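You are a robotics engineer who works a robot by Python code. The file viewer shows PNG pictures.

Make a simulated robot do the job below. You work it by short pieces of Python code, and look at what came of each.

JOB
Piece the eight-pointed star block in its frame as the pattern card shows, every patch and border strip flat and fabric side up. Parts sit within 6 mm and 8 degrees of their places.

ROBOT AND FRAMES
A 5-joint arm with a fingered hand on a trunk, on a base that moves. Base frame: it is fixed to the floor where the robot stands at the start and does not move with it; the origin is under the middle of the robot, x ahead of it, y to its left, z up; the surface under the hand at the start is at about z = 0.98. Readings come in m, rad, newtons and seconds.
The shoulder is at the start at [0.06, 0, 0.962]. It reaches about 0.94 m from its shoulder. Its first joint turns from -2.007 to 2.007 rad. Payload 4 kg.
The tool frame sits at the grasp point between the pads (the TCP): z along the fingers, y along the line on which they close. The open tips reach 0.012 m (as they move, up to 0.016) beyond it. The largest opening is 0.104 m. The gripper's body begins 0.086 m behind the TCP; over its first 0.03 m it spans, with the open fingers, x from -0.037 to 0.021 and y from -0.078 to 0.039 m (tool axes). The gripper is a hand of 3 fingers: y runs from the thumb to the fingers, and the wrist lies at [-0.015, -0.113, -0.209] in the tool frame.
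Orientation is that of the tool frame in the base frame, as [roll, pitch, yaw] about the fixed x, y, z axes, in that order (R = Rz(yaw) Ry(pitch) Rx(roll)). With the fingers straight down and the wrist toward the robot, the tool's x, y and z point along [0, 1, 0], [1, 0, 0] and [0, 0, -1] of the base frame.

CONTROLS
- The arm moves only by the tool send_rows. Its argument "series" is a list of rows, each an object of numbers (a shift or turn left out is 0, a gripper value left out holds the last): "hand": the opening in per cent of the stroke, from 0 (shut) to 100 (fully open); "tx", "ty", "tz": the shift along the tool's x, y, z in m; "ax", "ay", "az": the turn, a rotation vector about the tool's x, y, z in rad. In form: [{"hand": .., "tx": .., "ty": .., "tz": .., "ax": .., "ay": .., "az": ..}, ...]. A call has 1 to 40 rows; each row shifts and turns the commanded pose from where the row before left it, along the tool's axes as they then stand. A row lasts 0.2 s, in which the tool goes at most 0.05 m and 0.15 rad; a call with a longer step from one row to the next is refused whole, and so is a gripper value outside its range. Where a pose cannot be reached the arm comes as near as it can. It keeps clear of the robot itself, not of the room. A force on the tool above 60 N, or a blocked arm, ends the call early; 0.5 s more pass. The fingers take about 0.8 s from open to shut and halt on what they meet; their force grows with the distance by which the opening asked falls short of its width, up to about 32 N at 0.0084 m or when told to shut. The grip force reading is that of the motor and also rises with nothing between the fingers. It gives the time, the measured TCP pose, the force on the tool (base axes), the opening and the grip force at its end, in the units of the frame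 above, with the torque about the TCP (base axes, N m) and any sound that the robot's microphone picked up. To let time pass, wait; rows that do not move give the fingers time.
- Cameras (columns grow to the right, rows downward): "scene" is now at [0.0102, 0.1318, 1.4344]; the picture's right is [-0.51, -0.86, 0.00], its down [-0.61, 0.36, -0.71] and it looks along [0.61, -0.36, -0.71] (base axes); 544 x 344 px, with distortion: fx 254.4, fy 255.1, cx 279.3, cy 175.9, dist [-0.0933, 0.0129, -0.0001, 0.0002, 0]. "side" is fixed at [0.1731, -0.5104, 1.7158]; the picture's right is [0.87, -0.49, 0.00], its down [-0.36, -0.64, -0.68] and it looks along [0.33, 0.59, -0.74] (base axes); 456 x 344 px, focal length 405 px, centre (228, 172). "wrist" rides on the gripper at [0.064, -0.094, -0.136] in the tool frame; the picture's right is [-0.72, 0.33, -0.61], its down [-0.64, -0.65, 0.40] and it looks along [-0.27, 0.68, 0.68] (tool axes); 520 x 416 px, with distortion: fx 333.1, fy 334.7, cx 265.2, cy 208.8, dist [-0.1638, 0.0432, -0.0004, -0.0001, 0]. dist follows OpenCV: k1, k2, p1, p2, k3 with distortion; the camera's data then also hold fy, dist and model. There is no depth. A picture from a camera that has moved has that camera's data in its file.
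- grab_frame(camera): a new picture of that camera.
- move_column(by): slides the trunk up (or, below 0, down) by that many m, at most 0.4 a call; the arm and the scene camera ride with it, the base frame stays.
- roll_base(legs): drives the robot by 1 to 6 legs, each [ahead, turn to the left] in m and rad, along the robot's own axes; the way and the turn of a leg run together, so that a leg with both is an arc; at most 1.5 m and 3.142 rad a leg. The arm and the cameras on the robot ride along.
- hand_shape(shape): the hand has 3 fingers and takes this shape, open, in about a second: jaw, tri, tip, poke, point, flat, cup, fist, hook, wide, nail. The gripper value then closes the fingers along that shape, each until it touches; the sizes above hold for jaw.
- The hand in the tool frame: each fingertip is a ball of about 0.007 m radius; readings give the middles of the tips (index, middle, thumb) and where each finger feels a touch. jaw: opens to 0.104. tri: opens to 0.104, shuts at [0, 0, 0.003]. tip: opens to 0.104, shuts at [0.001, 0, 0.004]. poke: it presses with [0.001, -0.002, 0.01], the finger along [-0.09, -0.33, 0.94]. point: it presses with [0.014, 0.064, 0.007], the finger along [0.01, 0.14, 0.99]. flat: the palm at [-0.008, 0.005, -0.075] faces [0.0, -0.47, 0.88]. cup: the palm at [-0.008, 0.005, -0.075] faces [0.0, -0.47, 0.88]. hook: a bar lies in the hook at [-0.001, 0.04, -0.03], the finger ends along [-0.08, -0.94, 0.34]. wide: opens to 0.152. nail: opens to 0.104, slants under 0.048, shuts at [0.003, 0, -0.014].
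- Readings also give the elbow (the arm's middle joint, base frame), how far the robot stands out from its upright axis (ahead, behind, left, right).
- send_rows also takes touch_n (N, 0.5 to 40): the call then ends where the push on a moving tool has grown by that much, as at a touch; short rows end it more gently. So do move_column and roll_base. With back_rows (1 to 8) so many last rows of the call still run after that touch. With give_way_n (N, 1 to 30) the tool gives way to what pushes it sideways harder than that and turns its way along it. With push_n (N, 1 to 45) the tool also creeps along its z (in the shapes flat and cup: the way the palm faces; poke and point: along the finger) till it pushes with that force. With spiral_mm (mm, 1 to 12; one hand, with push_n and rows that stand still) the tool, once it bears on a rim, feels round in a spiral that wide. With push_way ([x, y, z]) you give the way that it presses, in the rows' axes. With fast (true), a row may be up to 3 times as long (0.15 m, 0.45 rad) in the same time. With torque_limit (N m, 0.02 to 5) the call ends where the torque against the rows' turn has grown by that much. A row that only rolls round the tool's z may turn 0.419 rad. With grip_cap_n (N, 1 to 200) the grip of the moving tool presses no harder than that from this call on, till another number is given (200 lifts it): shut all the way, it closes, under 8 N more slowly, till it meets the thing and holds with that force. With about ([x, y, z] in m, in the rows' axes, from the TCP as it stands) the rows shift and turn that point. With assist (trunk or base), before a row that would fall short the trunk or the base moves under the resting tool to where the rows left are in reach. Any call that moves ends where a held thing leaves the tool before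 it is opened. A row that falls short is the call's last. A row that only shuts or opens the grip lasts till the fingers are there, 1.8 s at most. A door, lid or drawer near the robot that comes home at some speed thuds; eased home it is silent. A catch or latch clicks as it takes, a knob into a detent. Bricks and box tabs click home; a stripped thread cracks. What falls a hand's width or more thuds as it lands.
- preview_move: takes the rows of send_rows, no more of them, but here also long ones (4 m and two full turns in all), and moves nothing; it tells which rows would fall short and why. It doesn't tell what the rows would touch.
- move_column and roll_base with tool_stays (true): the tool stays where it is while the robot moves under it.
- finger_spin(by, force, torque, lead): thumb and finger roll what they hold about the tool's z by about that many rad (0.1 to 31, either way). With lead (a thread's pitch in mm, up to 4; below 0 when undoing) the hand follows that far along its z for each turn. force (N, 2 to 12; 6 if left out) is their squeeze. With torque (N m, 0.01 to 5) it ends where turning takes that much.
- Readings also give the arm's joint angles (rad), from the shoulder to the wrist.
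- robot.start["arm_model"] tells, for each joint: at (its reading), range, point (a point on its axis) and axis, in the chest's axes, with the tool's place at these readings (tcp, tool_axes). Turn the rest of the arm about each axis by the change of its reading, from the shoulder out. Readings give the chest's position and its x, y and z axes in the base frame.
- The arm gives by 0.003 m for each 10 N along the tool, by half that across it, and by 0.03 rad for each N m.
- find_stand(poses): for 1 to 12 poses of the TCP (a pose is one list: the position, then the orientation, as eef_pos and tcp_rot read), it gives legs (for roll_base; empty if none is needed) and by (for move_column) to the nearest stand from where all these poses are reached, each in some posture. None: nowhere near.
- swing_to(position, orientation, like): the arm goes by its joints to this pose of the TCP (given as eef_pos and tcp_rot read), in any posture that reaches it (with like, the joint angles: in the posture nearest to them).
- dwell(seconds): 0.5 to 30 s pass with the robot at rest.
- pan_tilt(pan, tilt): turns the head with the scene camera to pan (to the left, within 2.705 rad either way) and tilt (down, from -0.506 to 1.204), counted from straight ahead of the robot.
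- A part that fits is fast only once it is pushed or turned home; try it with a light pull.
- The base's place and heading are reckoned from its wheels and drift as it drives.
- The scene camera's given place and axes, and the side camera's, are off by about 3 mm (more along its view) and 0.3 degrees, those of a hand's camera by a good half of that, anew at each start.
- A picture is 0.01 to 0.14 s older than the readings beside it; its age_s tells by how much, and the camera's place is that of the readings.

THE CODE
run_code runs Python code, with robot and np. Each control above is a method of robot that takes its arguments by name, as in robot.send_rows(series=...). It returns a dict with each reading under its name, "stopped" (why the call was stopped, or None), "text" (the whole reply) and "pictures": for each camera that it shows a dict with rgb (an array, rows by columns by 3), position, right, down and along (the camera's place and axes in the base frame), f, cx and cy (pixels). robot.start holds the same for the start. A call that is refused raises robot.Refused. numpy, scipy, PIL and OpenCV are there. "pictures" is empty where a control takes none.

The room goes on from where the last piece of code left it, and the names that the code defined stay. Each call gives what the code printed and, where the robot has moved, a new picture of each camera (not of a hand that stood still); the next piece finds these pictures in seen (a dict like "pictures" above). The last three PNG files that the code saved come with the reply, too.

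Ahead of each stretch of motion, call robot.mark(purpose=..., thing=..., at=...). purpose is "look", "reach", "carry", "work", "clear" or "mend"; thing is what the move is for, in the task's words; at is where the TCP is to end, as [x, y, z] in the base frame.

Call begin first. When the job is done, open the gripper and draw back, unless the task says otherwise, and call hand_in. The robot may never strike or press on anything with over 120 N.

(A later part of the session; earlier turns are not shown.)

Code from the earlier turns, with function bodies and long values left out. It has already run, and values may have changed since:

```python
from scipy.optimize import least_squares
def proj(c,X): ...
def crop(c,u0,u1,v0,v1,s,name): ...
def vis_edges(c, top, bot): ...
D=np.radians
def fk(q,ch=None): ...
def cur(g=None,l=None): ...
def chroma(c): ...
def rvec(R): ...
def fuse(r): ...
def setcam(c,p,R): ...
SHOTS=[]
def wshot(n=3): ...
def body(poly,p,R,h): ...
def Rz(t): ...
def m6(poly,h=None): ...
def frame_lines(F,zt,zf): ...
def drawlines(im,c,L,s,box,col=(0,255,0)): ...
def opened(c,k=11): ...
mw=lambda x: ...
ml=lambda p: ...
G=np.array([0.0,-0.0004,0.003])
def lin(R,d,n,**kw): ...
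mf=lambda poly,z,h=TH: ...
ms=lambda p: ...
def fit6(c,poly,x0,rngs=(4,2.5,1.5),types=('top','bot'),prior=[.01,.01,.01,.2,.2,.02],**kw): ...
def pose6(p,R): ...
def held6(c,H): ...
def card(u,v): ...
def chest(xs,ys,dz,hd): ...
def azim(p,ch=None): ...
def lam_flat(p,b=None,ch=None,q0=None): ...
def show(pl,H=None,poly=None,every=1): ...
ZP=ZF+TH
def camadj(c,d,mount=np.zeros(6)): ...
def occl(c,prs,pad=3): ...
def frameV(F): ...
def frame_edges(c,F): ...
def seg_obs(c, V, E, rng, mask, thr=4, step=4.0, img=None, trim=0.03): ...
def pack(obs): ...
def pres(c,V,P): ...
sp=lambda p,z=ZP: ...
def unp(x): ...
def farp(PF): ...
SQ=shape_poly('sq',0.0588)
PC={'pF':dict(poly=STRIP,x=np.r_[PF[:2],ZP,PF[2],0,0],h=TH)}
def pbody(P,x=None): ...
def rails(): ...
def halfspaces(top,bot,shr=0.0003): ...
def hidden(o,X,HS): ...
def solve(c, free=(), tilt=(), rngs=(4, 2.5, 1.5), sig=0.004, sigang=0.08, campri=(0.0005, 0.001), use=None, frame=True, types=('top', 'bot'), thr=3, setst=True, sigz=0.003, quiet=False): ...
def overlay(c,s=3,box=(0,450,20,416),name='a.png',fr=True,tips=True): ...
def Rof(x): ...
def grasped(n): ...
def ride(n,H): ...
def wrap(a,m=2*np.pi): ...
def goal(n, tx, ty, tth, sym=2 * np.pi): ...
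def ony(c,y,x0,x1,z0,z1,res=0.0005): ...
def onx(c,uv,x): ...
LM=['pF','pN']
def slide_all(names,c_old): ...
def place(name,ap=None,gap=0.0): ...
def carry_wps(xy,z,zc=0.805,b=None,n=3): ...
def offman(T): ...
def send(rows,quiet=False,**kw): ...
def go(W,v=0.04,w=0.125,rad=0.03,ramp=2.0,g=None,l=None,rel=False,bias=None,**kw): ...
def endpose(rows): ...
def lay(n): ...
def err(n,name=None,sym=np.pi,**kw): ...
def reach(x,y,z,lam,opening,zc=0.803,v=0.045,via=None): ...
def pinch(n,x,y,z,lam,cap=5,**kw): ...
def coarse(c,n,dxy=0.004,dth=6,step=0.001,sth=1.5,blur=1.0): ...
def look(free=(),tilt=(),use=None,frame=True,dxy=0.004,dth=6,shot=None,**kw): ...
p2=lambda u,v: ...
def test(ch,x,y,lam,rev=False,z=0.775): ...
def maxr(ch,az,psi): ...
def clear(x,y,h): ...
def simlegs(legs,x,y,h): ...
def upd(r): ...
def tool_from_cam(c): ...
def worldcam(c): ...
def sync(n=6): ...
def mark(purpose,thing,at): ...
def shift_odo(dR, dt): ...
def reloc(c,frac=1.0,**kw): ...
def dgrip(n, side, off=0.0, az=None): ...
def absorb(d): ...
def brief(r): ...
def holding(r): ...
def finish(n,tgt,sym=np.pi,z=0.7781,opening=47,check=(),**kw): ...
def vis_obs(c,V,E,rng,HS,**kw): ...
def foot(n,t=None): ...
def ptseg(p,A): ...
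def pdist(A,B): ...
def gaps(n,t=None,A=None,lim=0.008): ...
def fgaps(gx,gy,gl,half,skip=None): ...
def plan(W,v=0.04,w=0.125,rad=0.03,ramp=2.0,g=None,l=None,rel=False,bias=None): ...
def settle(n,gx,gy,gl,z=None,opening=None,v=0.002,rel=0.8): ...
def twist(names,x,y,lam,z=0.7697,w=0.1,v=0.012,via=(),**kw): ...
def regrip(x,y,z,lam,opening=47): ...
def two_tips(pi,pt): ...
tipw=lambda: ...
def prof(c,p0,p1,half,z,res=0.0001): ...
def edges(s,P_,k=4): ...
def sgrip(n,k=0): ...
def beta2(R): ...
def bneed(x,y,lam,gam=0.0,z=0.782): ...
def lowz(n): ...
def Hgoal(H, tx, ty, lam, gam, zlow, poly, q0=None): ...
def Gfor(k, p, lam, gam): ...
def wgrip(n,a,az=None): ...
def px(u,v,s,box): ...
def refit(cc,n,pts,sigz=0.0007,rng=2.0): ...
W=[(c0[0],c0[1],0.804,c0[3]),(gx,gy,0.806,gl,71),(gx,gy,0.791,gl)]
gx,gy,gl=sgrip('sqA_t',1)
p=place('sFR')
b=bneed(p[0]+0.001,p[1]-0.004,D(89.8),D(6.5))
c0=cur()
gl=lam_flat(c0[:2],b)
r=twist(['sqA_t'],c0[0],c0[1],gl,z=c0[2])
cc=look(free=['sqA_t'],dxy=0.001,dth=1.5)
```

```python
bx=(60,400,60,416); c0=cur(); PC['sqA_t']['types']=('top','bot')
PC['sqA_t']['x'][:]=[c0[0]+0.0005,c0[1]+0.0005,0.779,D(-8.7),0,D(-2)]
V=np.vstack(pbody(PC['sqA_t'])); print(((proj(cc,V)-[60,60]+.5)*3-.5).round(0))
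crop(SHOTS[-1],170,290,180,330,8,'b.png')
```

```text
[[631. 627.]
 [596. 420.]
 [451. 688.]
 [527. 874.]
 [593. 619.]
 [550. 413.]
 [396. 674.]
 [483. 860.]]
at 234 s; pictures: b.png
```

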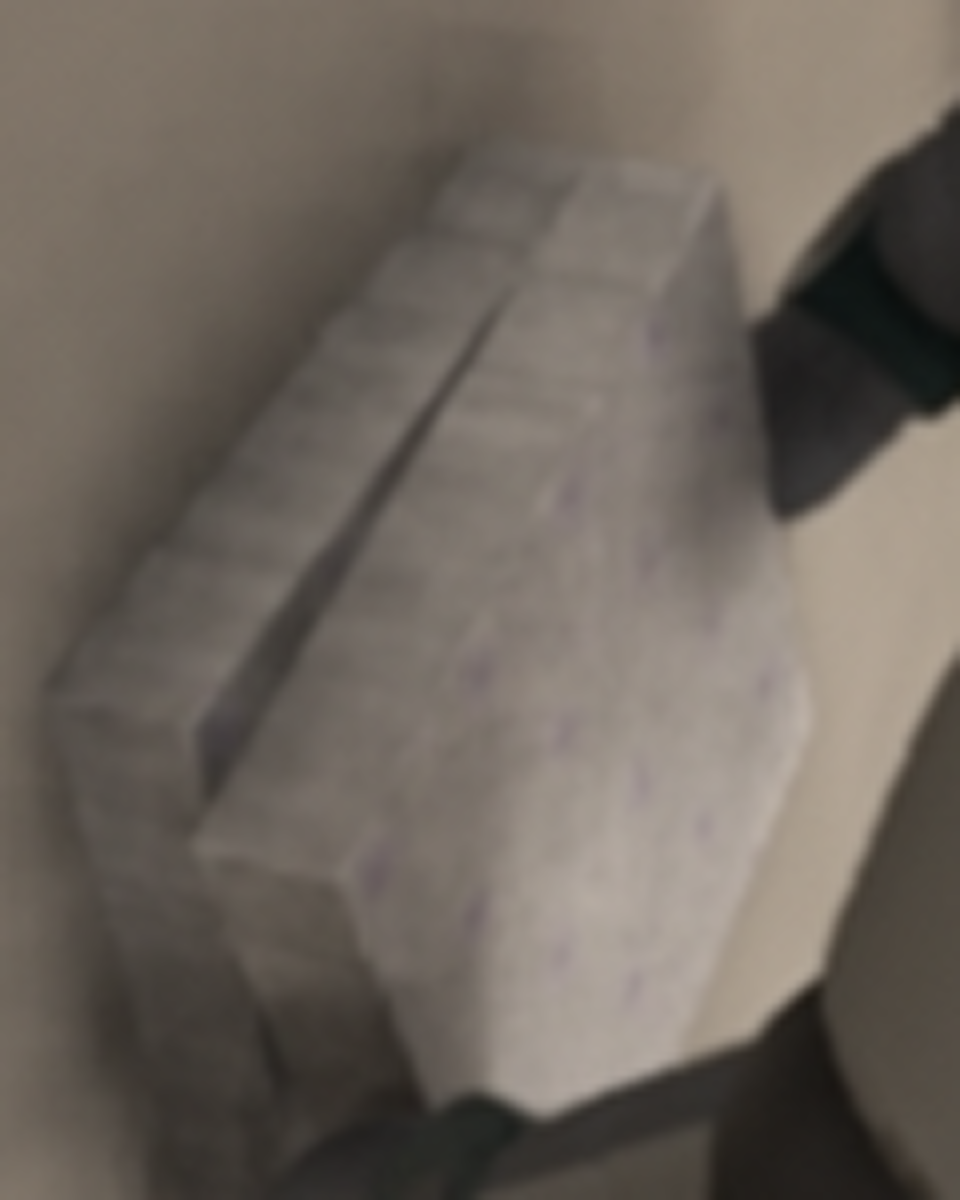

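```python
bx=(170,290,180,330)
refit(cc,'sqA_t',[(0,px(812,700,8,bx)),(1,px(716,174,8,bx)),(2,px(340,880,8,bx)),(6,px(193,852,8,bx))],rng=1.5)
H=grasped('sqA_t'); print(H[0]*1000)
for la in(89,90):
    g,bot=Hgoal(H,0.5105,0.1215,D(la),D(6.5),0.780,SQ); print(g,bot.round(4).tolist(),gaps('sqA_t',A=bot[:,:2]))
overlay(cc,s=3,box=(60,400,60,416))
```

```text
sqA_t [ 0.4318 -0.1008  0.7789] [-7.69  0.25 -2.72] [array([0.9, 0.8]), array([-0.1, -0.6]), array([-0.6,  0.7]), array([-0.1, -0.4])]
[-1.80964613  1.88786719  5.129047  ]
[0.50744519 0.11811981 0.79341259] [[0.5399, 0.1506, 0.7889], [0.4811, 0.1508, 0.7873], [0.4811, 0.0924, 0.78], [0.5399, 0.0922, 0.7815]] {'pF': 1.2, 'D2': 3.3, 'D1': 1.7}
[0.50724052 0.1180771  0.79414175] [[0.5394, 0.151, 0.7905], [0.4806, 0.1504, 0.7873], [0.4816, 0.092, 0.78], [0.5404, 0.0926, 0.7832]] {'pF': 0.7, 'D2': 2.9, 'D1': 1.2}
at 234 s; pictures: a.png
```

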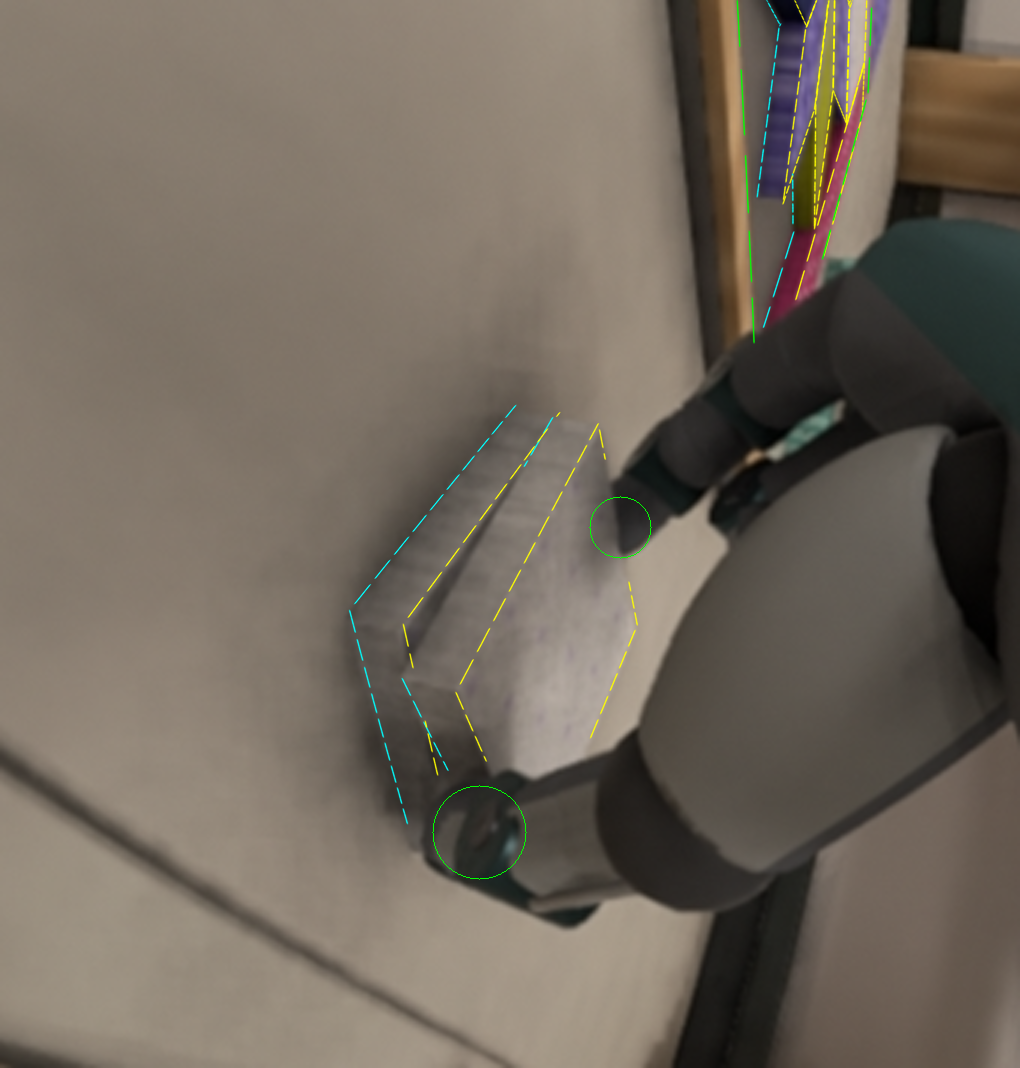

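```python
def heldfit(cc,n,off0,sig=(0.0008,0.0004,0.0006),pts=(),rng=2.0,sa=(0.05,0.04,0.06)):
    # off0: expected top-centre offset from G along (left of the closing line, closing line, up)
    P=PC[n]; x0=P['x'].copy(); HS=[halfspaces(*pbody(PC[m_])) for m_ in PC if m_!=n]+[halfspaces(*b) for b in rails()]
    y=cc['tR'][:,1]; h=np.cross([0,0,1.],y); h/=np.linalg.norm(h); A=np.array([h,y,np.cross(y,h)]); g=cc['tp']+cc['tR']@G
    for it in range(2):
        B=pbody(P); E=vis_edges(cc,*B); OB=pack(vis_obs(cc,np.vstack(B),E,rng if it==0 else 1.5,HS,thr=2,step=2.5,trim=0.06))
        def f(x):
            V=np.vstack(pbody(P,x)); r_=pres(cc,V,OB); r_=np.sign(r_)*np.sqrt(np.log1p((r_/0.5)**2))*0.5
            return np.r_[r_/1.2,np.concatenate([[]]+[(proj(cc,V[i])[0]-uv)/0.7 for i,uv in pts]),(A@(x[:3]-g)-off0)/sig,(x-x0)[3:]/sa]
        P['x']=least_squares(f,P['x'],x_scale=[1e-3]*3+[0.02]*3).x
    r_=pres(cc,np.vstack(pbody(P)),OB)
    print(n,P['x'][:3].round(4),np.degrees(P['x'][3:]).round(2),'n',len(r_),'res',np.median(np.abs(r_)).round(2),'offset',(A@(P['x'][:3]-g)*1000).round(1))
    return A@(P['x'][:3]-g)
OFF=heldfit(cc,'sqA_t',np.array([0.0003,0.0,0.0]),pts=[(0,px(812,700,8,bx)),(1,px(716,174,8,bx)),(2,px(340,880,8,bx)),(6,px(193,852,8,bx))])
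H=grasped('sqA_t')
g,bot=Hgoal(H,0.5102,0.1215,D(89.3),D(6.5),0.780,SQ); print(g,bot.round(4).tolist(),gaps('sqA_t',A=bot[:,:2]))
c0=cur(); mark('carry','third white square',[g[0],g[1],0.783]); mid=(c0[:2]+g[:2])/2
W=[(c0[0],c0[1],0.806,c0[3]),(*mid,0.806,lam_flat(mid),None,D(2)),(g[0],g[1],0.806,D(89.3),None,D(6.5)),(*g,D(89.3),None,D(6.5))]
pl=plan(W,v=0.04,rad=0.012); show(pl,H,SQ,2)
print('camera z',[round((lambda t,R:(t+R@np.array([0.064,-0.094,-0.136]))[2])(*fk(q)),3) for q in pl['Q']])
r=send(pl['rows']); PC['sFR']=PC.pop('sqA_t'); ride('sFR',H)
c=wshot(6); cc=solve(c,use=LM,rngs=(2.5,1.5),thr=2); ride('sFR',H); heldfit(cc,'sFR',OFF)
overlay(cc,box=(0,450,0,416)); print(pbody(PC['sFR'])[1].round(4)); print(gaps('sFR',A=pbody(PC['sFR'])[1][:,:2]))
```

```text
sqA_t [ 0.4292 -0.1023  0.7799] [-8.31  0.   -2.06] n 103 res 0.3 offset [-0.4  0.4  0.8]
[0.50958997 0.12012222 0.7923242 ] [[0.5398, 0.1504, 0.7884], [0.481, 0.151, 0.787], [0.4806, 0.0926, 0.78], [0.5394, 0.092, 0.7814]] {'pF': 1.4, 'D2': 3.4, 'D1': 1.3}
[ 0.4287 -0.1027  0.7888] lam=81.3 b=-44.3 low=0.7794
[ 0.4474 -0.0512  0.806 ] lam=84.5 b=-44.5 low=0.7960
[0.4737 0.0212 0.806 ] lam=88.3 b=-45.8 low=0.7946
[0.5    0.0936 0.806 ] lam=89.0 b=-44.2 low=0.7940
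[0.5096 0.1201 0.7923] lam=89.3 b=-43.9 low=0.7800
camera z [np.float64(0.844), np.float64(0.86), np.float64(0.859), np.float64(0.855), np.float64(0.853), np.float64(0.853), np.float64(0.852), np.float64(0.847), np.float64(0.838)]
t=235.7 stop=None G=[0.5105 0.1217 0.7921] lam=89.38 gam=6.23 beta=-43.8 F=[-0.1, 0.2, -1.1] gap=0.0545 gf=5.5 idx=[-0.001   0.0323  0.0039] th=[-0.0003 -0.0363  0.003 ] chestz=1.21
    {'touch': [[-0.0007, 0.0281, 0.0039], None, [0.0002, -0.0302, 0.0029]]}
    cmd-act [-0.7 -0.3  0.6] [ 4.7 -0.5 -1.4]
cam corr [ 0.6 -0.3 -0.2 -0.4  0.8  0.4] frame pts 78
sFR [0.5115 0.1216 0.7925] [ 0.12  7.86 -0.05] n 74 res 0.85 offset [-0.5  0.3  0.5]
[[0.5409 0.152  0.7876]
 [0.4821 0.1519 0.7876]
 [0.4822 0.0936 0.7795]
 [0.541  0.0938 0.7796]]
{'pF': 0.0, 'D2': 1.9, 'D1': 2.7}
at 236 s; pictures: scene, wrist, side, a.png
```

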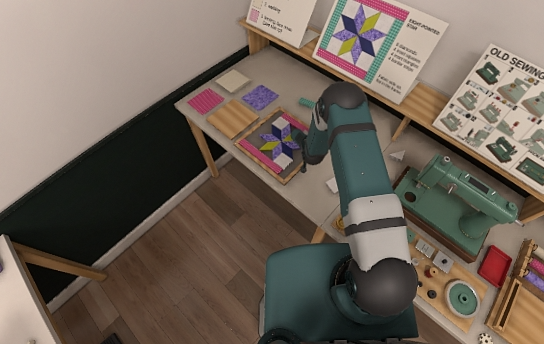

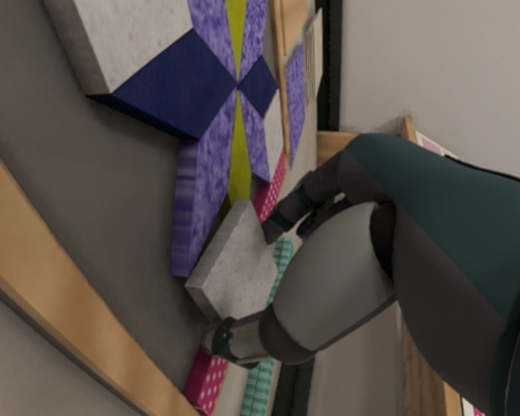

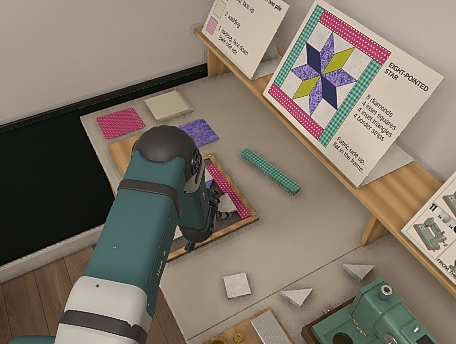

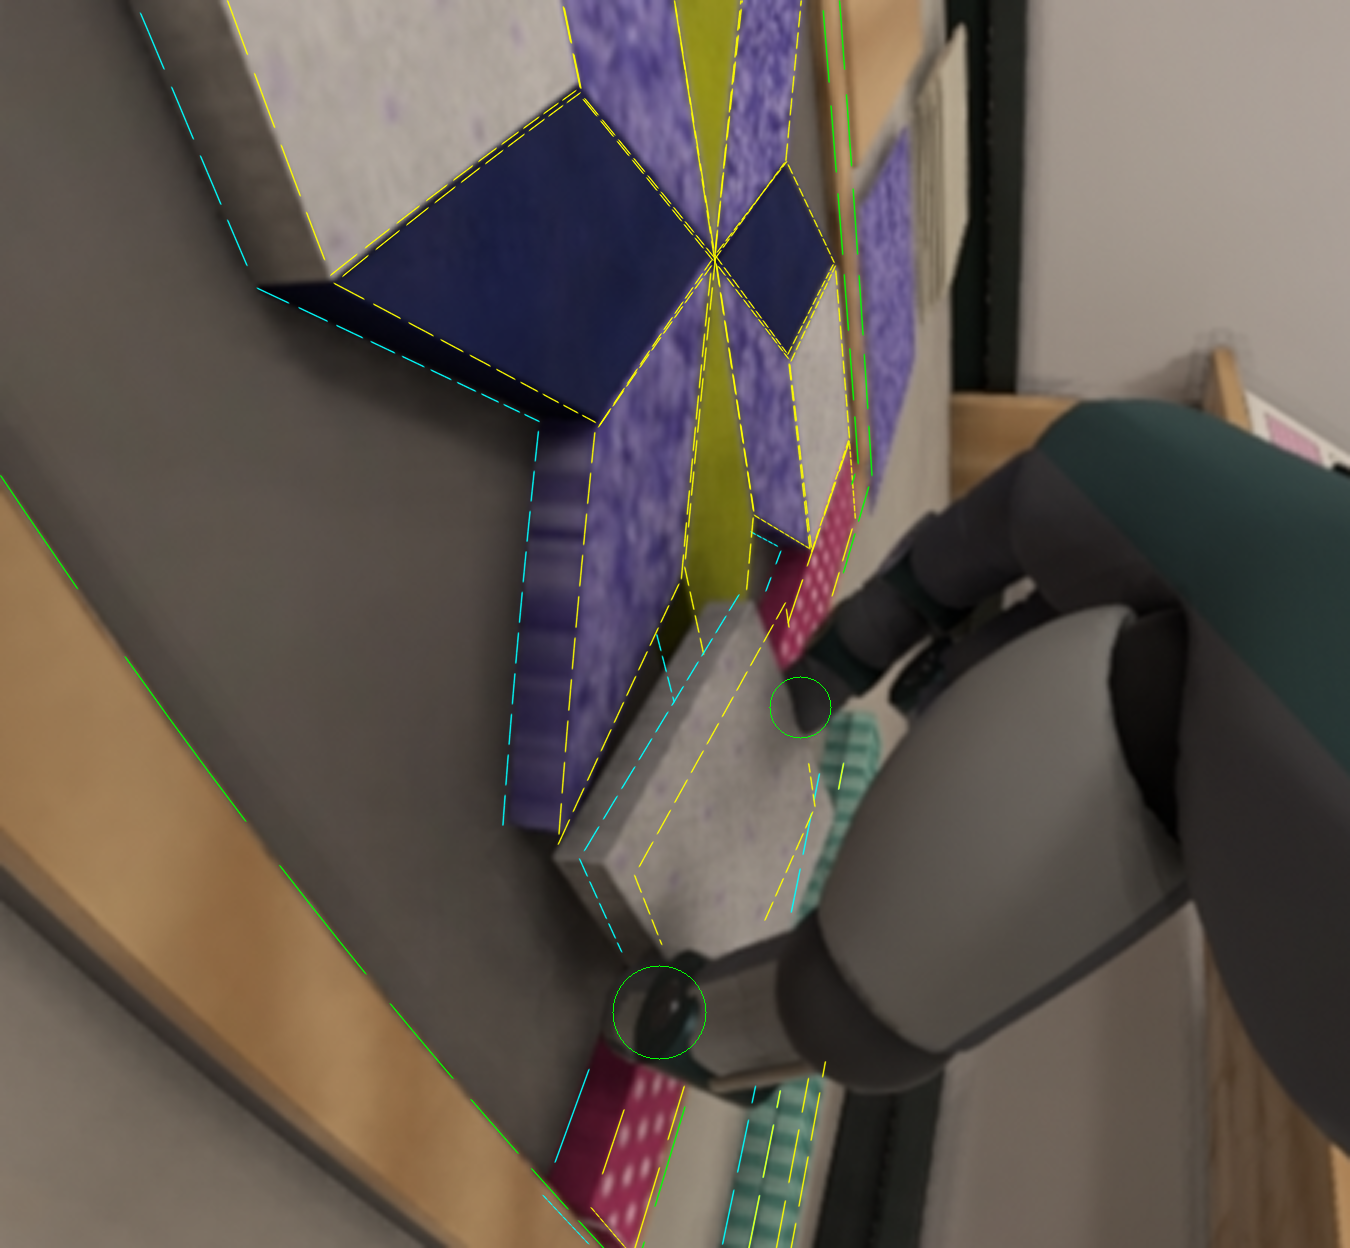

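```python
bx=(0,450,0,416)
PC['sFR']['x'][5]=D(-11)
OFF=heldfit(cc,'sFR',np.array([0.0,0.0,0.0003]),pts=[(0,px(836,815,3,bx)),(1,px(750,598,3,bx)),(2,px(604,865,3,bx)),(6,px(553,856,3,bx)),(5,px(706,602,3,bx))],sa=(0.05,0.04,0.2))
overlay(cc,s=6,box=(140,310,170,350)); print(pbody(PC['sFR'])[1].round(4)); print(pbody(PC['sFR'])[0].round(4)); print(gaps('sFR',A=pbody(PC['sFR'])[1][:,:2])); print(foot('D1').round(4))
```

```text
sFR [0.5111 0.1211 0.7925] [ -1.67   5.81 -11.71] n 104 res 0.15 offset [-0.1 -0.2  0.6]
[[0.5423 0.1501 0.7927]
 [0.4847 0.1524 0.781 ]
 [0.4836 0.094  0.7747]
 [0.5412 0.0917 0.7865]]
[[0.5404 0.1492 0.8015]
 [0.4829 0.1515 0.7898]
 [0.4818 0.0931 0.7835]
 [0.5394 0.0907 0.7953]]
{'pF': -1.1, 'D2': 2.0, 'D1': 4.3}
[[0.4793 0.0937]
 [0.4794 0.1521]
 [0.4382 0.1934]
 [0.4381 0.135 ]]
at 236 s; pictures: a.png
```

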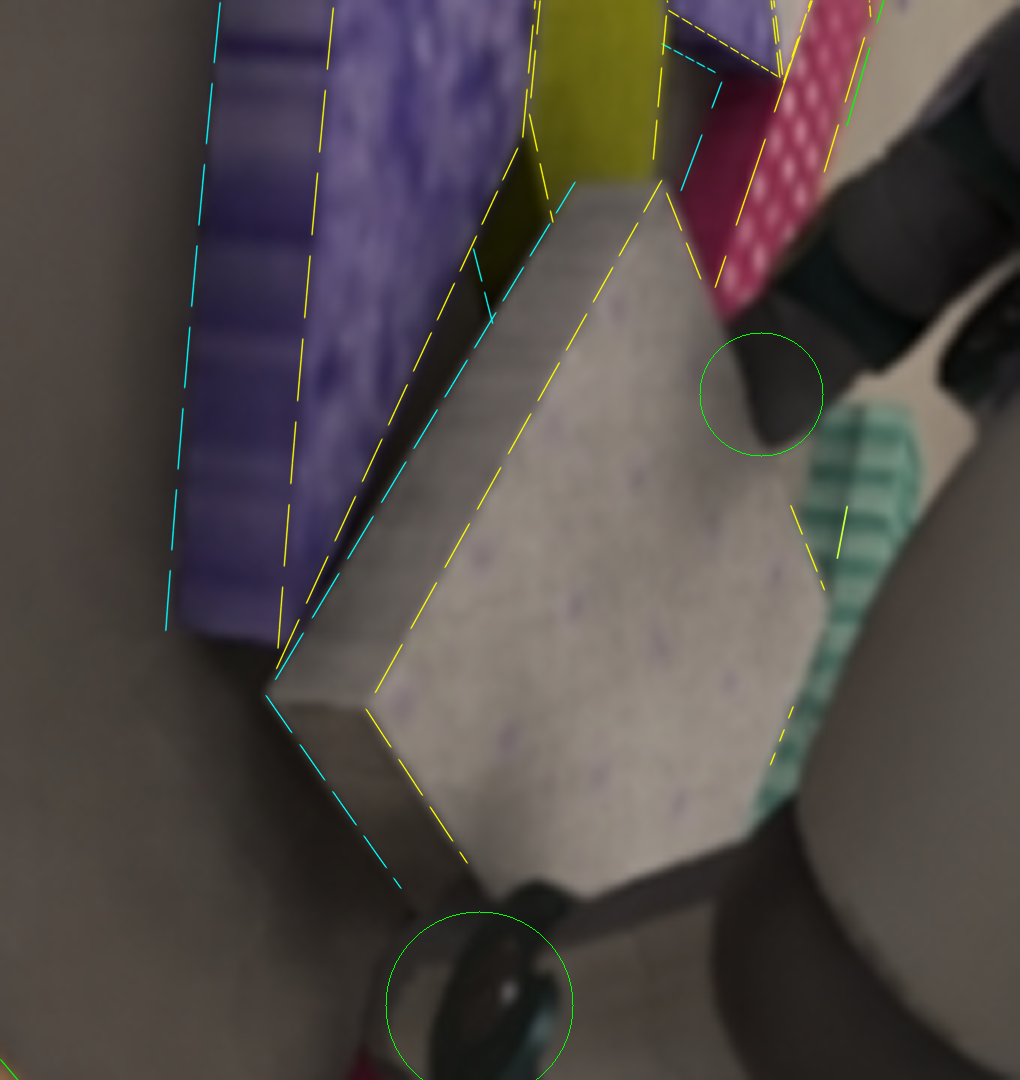

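```python
H=grasped('sFR'); c0=cur(); dx=0.5090-PC['sFR']['x'][0]; print(dx)
r=go([(c0[0]+dx,c0[1]-0.0002,c0[2]-0.002,D(89.8),None,D(6.5)),(c0[0]+dx,c0[1]-0.0002,0.7830,D(89.8),None,D(6.5))],v=0.003,rad=0.001,ramp=1,rel=1.0)
c=wshot(6); cc=solve(c,use=LM,rngs=(2.5,1.5),thr=2); ride('sFR',H); PC['sFR']['x'][5]=D(-7.5); heldfit(cc,'sFR',OFF,rng=4,sa=(0.05,0.04,0.2))
overlay(cc,s=6,box=(140,310,170,350)); print(pbody(PC['sFR'])[1].round(4)); print(gaps('sFR',A=pbody(PC['sFR'])[1][:,:2]),tipw().round(4))
```

```text
-0.002111010977096428
t=237.1 stop=None G=[0.5083 0.1213 0.7824] lam=89.55 gam=6.78 beta=-44.3 F=[0.6, 0.1, 0.3] gap=0.0545 gf=4.7 idx=[-0.001   0.0323  0.0039] th=[-0.0003 -0.0363  0.003 ] chestz=1.21
    {'touch': [[-0.0006, 0.0282, 0.0036], None, [-0.0007, -0.0306, 0.0025]]}
    cmd-act [-0.6 -0.2  1.4] [ 0.1 -5.4  2. ]
cam corr [ 0.5 -1.   0.2 -0.2  0.3 -0.5] frame pts 86
sFR [0.5088 0.1202 0.7834] [-1.02  6.75 -6.8 ] n 73 res 0.16 offset [-0.  -0.1  0.8]
[[0.5394 0.1497 0.7814]
 [0.481  0.1511 0.7746]
 [0.4804 0.0928 0.7676]
 [0.5388 0.0913 0.7744]]
{'pF': 1.8, 'D2': 3.3, 'D1': 1.1} [[0.5104 0.1528 0.7865]
 [0.4741 0.1123 0.8307]
 [0.5087 0.0847 0.7786]]
at 237 s; pictures: scene, wrist, side, a.png
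```

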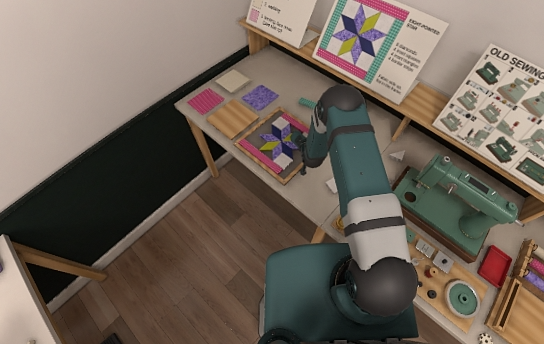

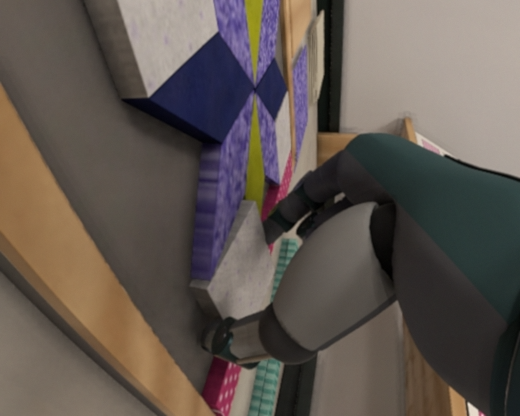

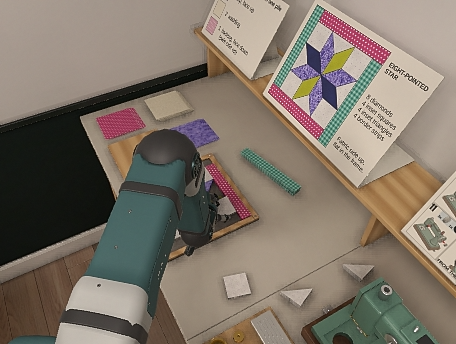

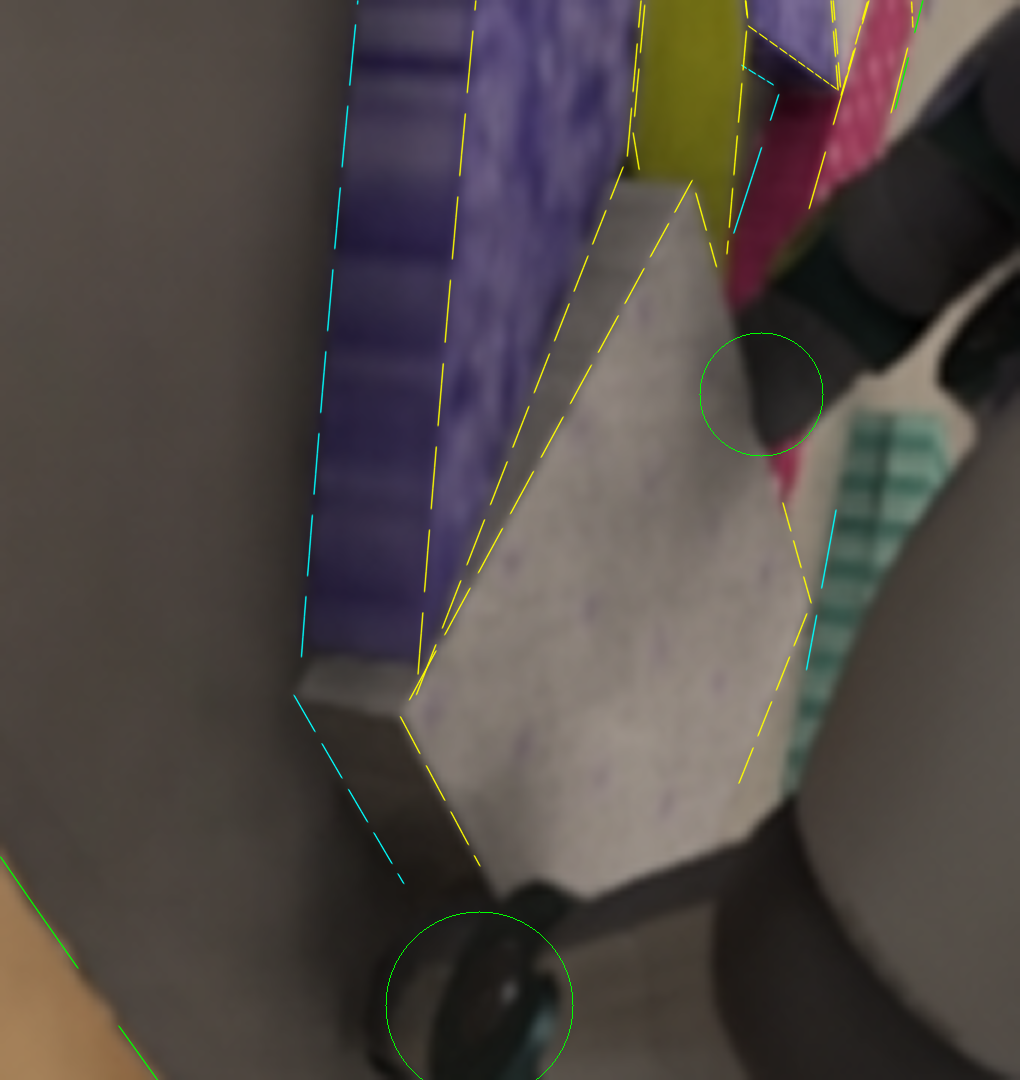

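```python
c0=cur(); rows=plan([(c0[0],c0[1],c0[2]+0.0006,c0[3],None,c0[4])],v=0.003,ramp=1,rel=1.0)['rows']; rows[0]['hand']=60
r=send(rows+[{'hand':60},{}])
PC['sFR']['x'][:]=[0.5098,0.1218,ZP,D(-0.5),0,0]
cc=look(free=['sFR'],dxy=0.002,dth=1.5); overlay(cc,s=6,box=(140,310,170,350)); print(gaps('sFR'),tipw().round(4))
```

```text
t=238.3 stop=None G=[0.5085 0.1207 0.784 ] lam=89.51 gam=6.78 beta=-44.4 F=[0.7, 0.5, 0.0] gap=0.0653 gf=0.0 idx=[-0.001   0.0384  0.0041] th=[-0.0005 -0.0393  0.0023] chestz=1.21
    {'mean force': [-0.3, 0.35, -0.15]}
    cmd-act [-0.8  0.4  0.4] [ 0.1 -5.3  2.8]
coarse sFR [1. 1.] -1.5 4.04
cam corr [ 0.  -0.4 -0.4  0.   0.7 -0.2] frame pts 82
sFR [0.5098 0.1213 0.777 ] [-1.74  0.    0.  ] n 50 res 0.11 in tool [ 3.7 -0.2  8.7]
{'pF': 1.1, 'D2': 2.9, 'D1': 0.2} [[0.5103 0.1588 0.7881]
 [0.479  0.1121 0.8259]
 [0.508  0.0816 0.7799]]
at 238 s; pictures: scene, wrist, side, a.png
```

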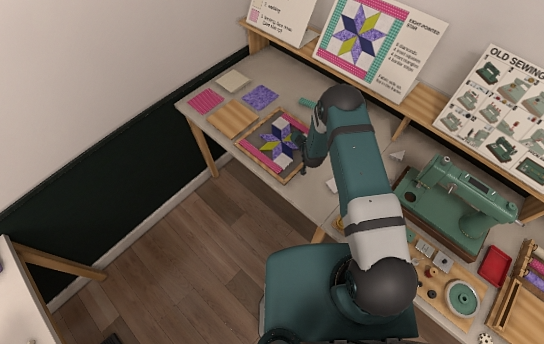

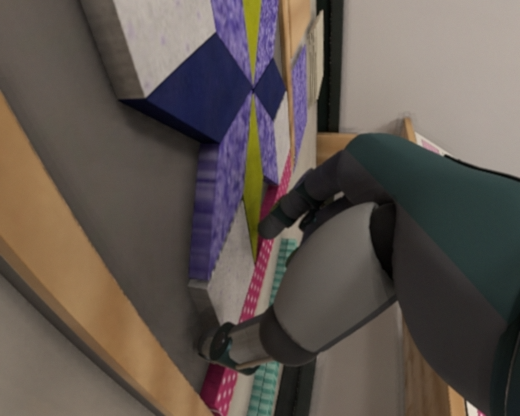

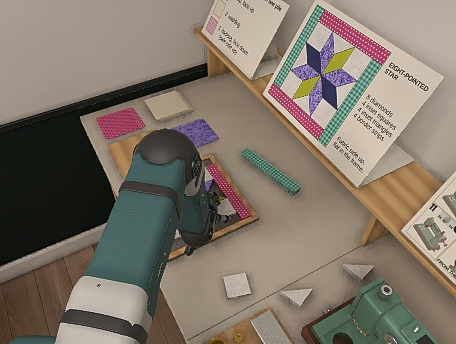

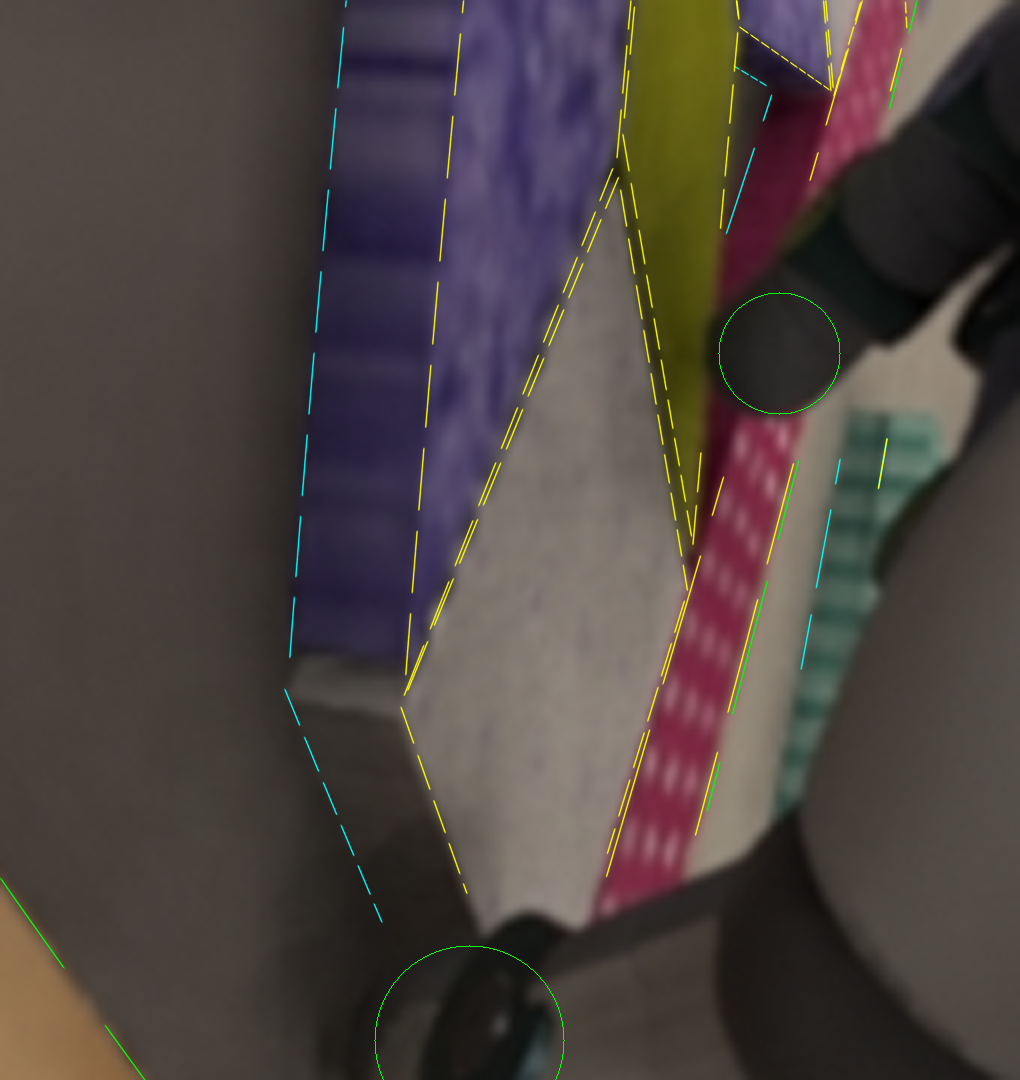

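```python
c0=cur(); mark('work','third white square',[c0[0],c0[1]+0.007,c0[2]])
r=go([(c0[0]+0.0005,c0[1]+0.003,c0[2]-0.0004,c0[3],None,c0[4]),(c0[0]+0.0008,c0[1]+0.0070,c0[2]-0.0004,c0[3],None,c0[4])],v=0.0025,rad=0.001,ramp=1,rel=1.0)
PC['sFR']['x'][:]=[0.5098,0.1243,ZP,D(-0.8),0,0]
cc=look(free=['sFR'],dxy=0.001,dth=1.5); overlay(cc,s=6,box=(140,310,170,350)); print(gaps('sFR'),tipw().round(4))
```

```text
t=239.5 stop=None G=[0.5081 0.1271 0.783 ] lam=89.77 gam=6.85 beta=-44.3 F=[0.0, 0.0, -0.9] gap=0.0654 gf=0.1 idx=[-0.001   0.0384  0.0041] th=[-0.0005 -0.0393  0.0023] chestz=1.21
    cmd-act [0.4 1.  1. ] [-1.1  3.6 -0.6]
coarse sFR [0. 1.] -1.5 4.0
cam corr [ 0.4 -0.6 -0.2 -0.5  1.2 -2. ] frame pts 70
sFR [0.5094 0.1248 0.777 ] [-0.93  0.    0.  ] n 50 res 0.07 in tool [ 3.2 -2.8  7.6]
{'pF': 1.9, 'D2': -0.2, 'D1': 0.2} [[0.5102 0.165  0.7873]
 [0.4798 0.1177 0.8245]
 [0.5081 0.0878 0.779 ]]
at 240 s; pictures: scene, wrist, side, a.png
```

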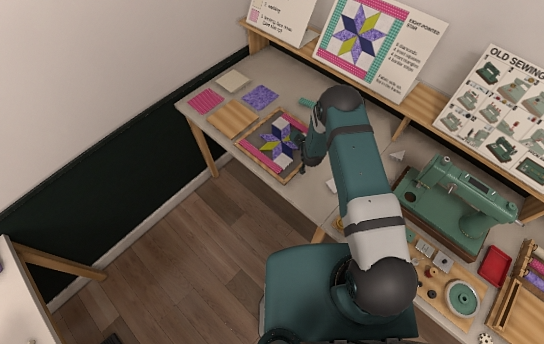

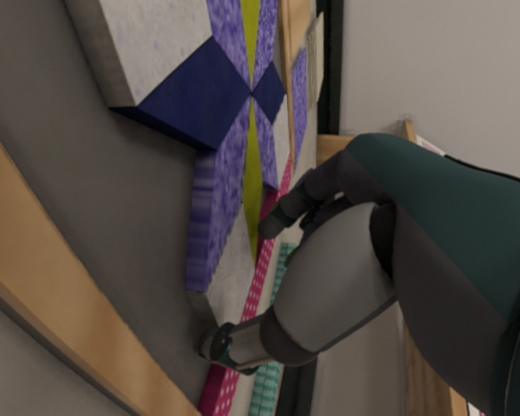

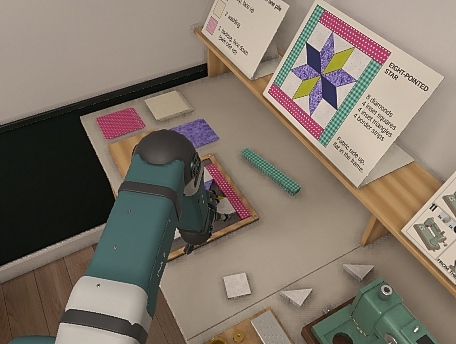

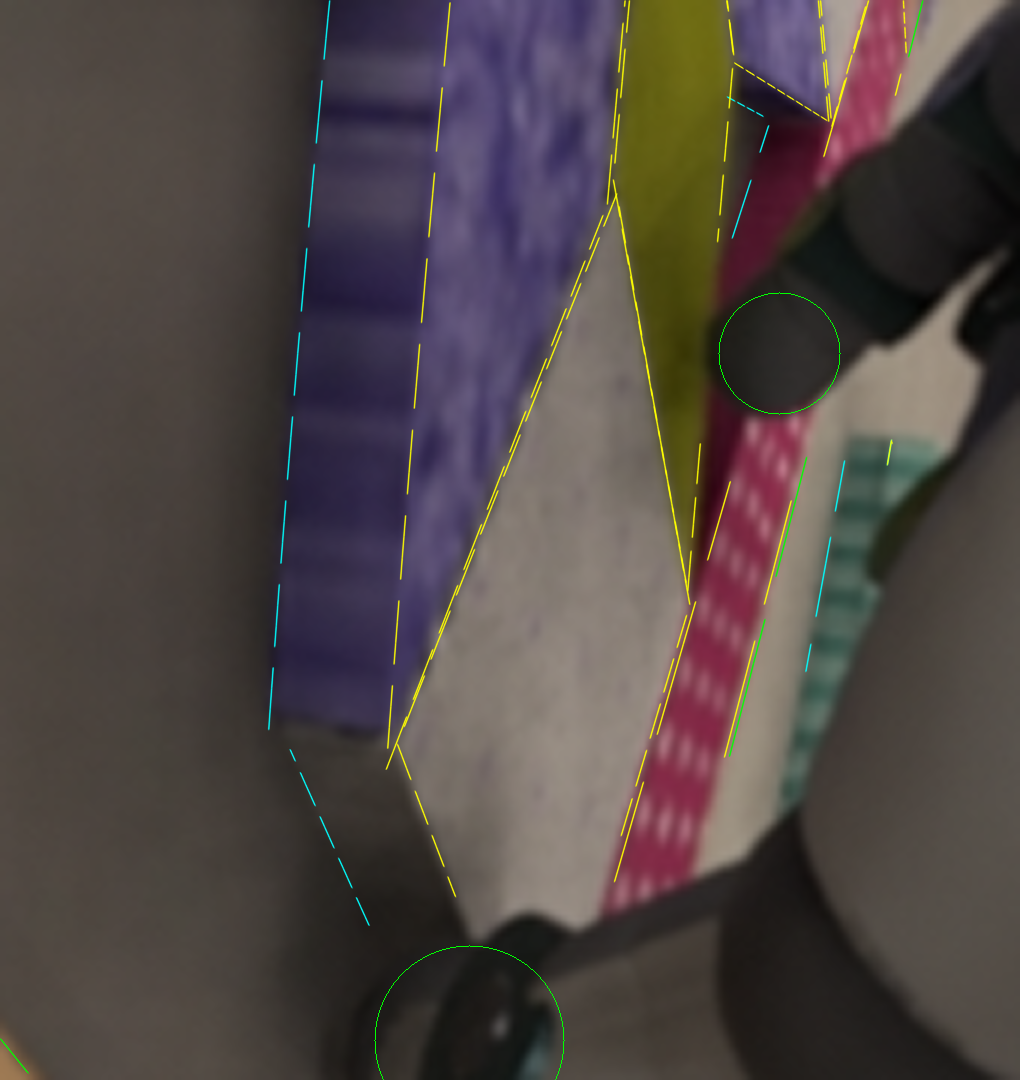

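```python
LM.append('sFR'); PC['D1']['x'][1]=0.1445
gx,gy,gl=sgrip('sqA_l',1); c0=cur()
mark('reach','last white square',[gx,gy,0.771])
W=[(c0[0],c0[1]-0.002,0.789,c0[3],None,D(6)),(c0[0]-0.002,c0[1]-0.004,0.804,c0[3],None,D(5)),(gx,gy,0.802,gl,70),(gx,gy,0.776,gl)]
r=go(W,v=0.045,rad=0.014)
cc=look(free=['sqA_l'],dxy=0.003,dth=3); overlay(cc,s=3,box=(60,400,60,416))
```

```text
t=241.7 stop=None G=[ 0.4267 -0.1028  0.7771] lam=72.52 gam=-0.05 beta=-31.8 F=[0.4, 0.3, -0.3] gap=0.0762 gf=0.0 idx=[0.     0.0434 0.0037] th=[ 0.0002 -0.0439  0.0028] chestz=1.21
    cmd-act [ 1.3  2.  -0.7] [ 0.7 -0.7  1.8]
coarse sqA_l [ 1. -1.] 1.5 2.57
cam corr [ 0.1 -0.   0.1 -1.7  0.5 -0.3] frame pts 33
sqA_l [ 0.4287 -0.1031  0.769 ] [-15.96   0.     0.  ] n 91 res 0.17 in tool [ 2.7 -0.1 10.9]
at 242 s; pictures: scene, wrist, side, a.png
```

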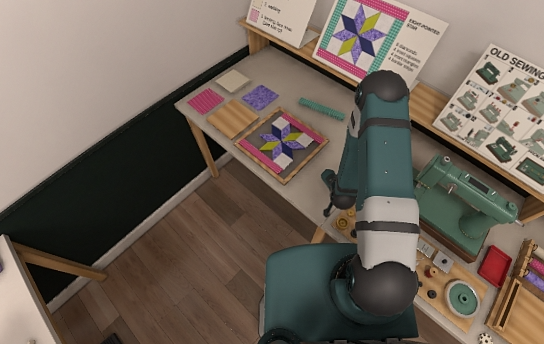

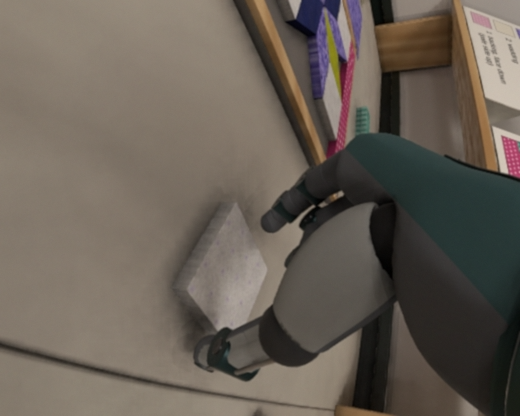

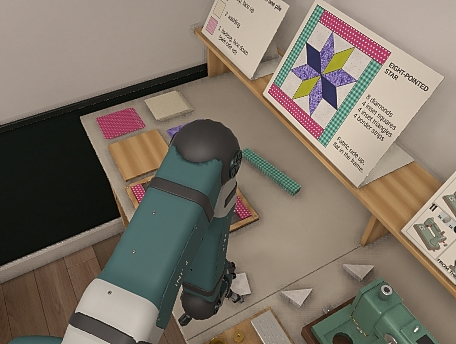

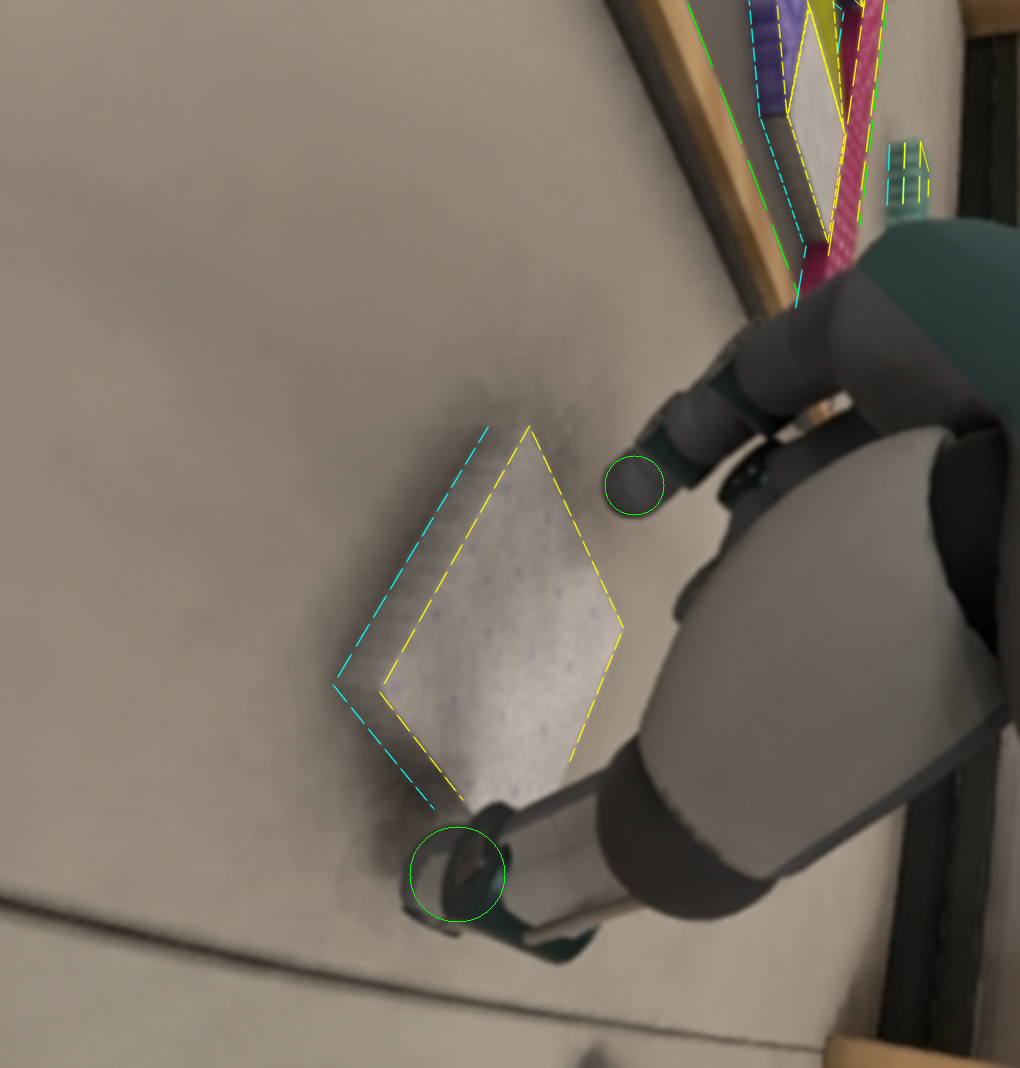

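```python
gx,gy,gl=sgrip('sqA_l',1)
r=pinch('sqA_l',gx-0.0003,gy,0.7699,gl,cap=1.5)
p=place('sNL'); b=bneed(p[0]-0.001,p[1]+0.003,D(89.8),D(-8.5)); c0=cur(); gl=lam_flat(c0[:2],b+2.0); print(b,np.degrees(gl))
mark('work','last white square',[c0[0],c0[1],0.7697])
r=twist(['sqA_l'],c0[0],c0[1],gl,z=0.7695)
r=send([{'hand':0}],grip_cap_n=5); assert holding(r)
cc=look(free=['sqA_l'],dxy=0.002,dth=3); H=grasped('sqA_l'); overlay(cc,s=3,box=(60,400,60,416))
```

```text
t=244.2 stop=None G=[ 0.429  -0.1023  0.7701] lam=73.97 gam=-0.03 beta=-33.8 F=[-0.3, 0.5, 0.7] gap=0.0589 gf=0.7 idx=[0.0007 0.0359 0.0037] th=[ 0.0004 -0.0369  0.003 ] chestz=1.21
    {'touch': [[-0.0003, 0.029, 0.0042], None, [-0.0004, -0.0295, 0.0025]]}
    cmd-act [ 0.1  0.7 -0.3] [ 1.8 -0.1  2.3]
-15.45704295776145 52.430568298408524
t=246.1 stop=None G=[ 0.4298 -0.1012  0.7693] lam=52.32 gam=0.15 beta=-13.5 F=[0.7, 0.4, 1.5] gap=0.0576 gf=1.7 idx=[0.0007 0.0359 0.0037] th=[ 0.0004 -0.0369  0.003 ] chestz=1.21
    {'touch': [[-0.0016, 0.0291, 0.004], None, [0.0004, -0.0289, 0.0043]]}
    cmd-act [-0.7 -0.   0.2] [-1.1  1.6  3. ]
t=246.8 stop=None G=[ 0.4296 -0.1013  0.7691] lam=52.37 gam=0.08 beta=-13.5 F=[-0.1, -0.2, 0.3] gap=0.0536 gf=4.9 idx=[0.0003 0.0348 0.0038] th=[ 0.0004 -0.0358  0.0029] chestz=1.21
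    {'mean force': [0.04, 0.15, 0.45], 'touch': [[0.0003, 0.0291, 0.004], None, [0.0004, -0.0294, 0.0022]]}
    cmd-act [-0.5  0.   0.5] [-0.   1.1  2.2]
coarse sqA_l [ 2. -1.] -3.0 2.65
cam corr [-0.  -0.2  0.1 -0.4 -0.2 -0.2] frame pts 41
sqA_l [ 0.4329 -0.1032  0.769 ] [-37.11   0.     0.  ] n 51 res 0.1 in tool [-3.4  0.3  4. ]
at 247 s; pictures: scene, wrist, side, a.png
```

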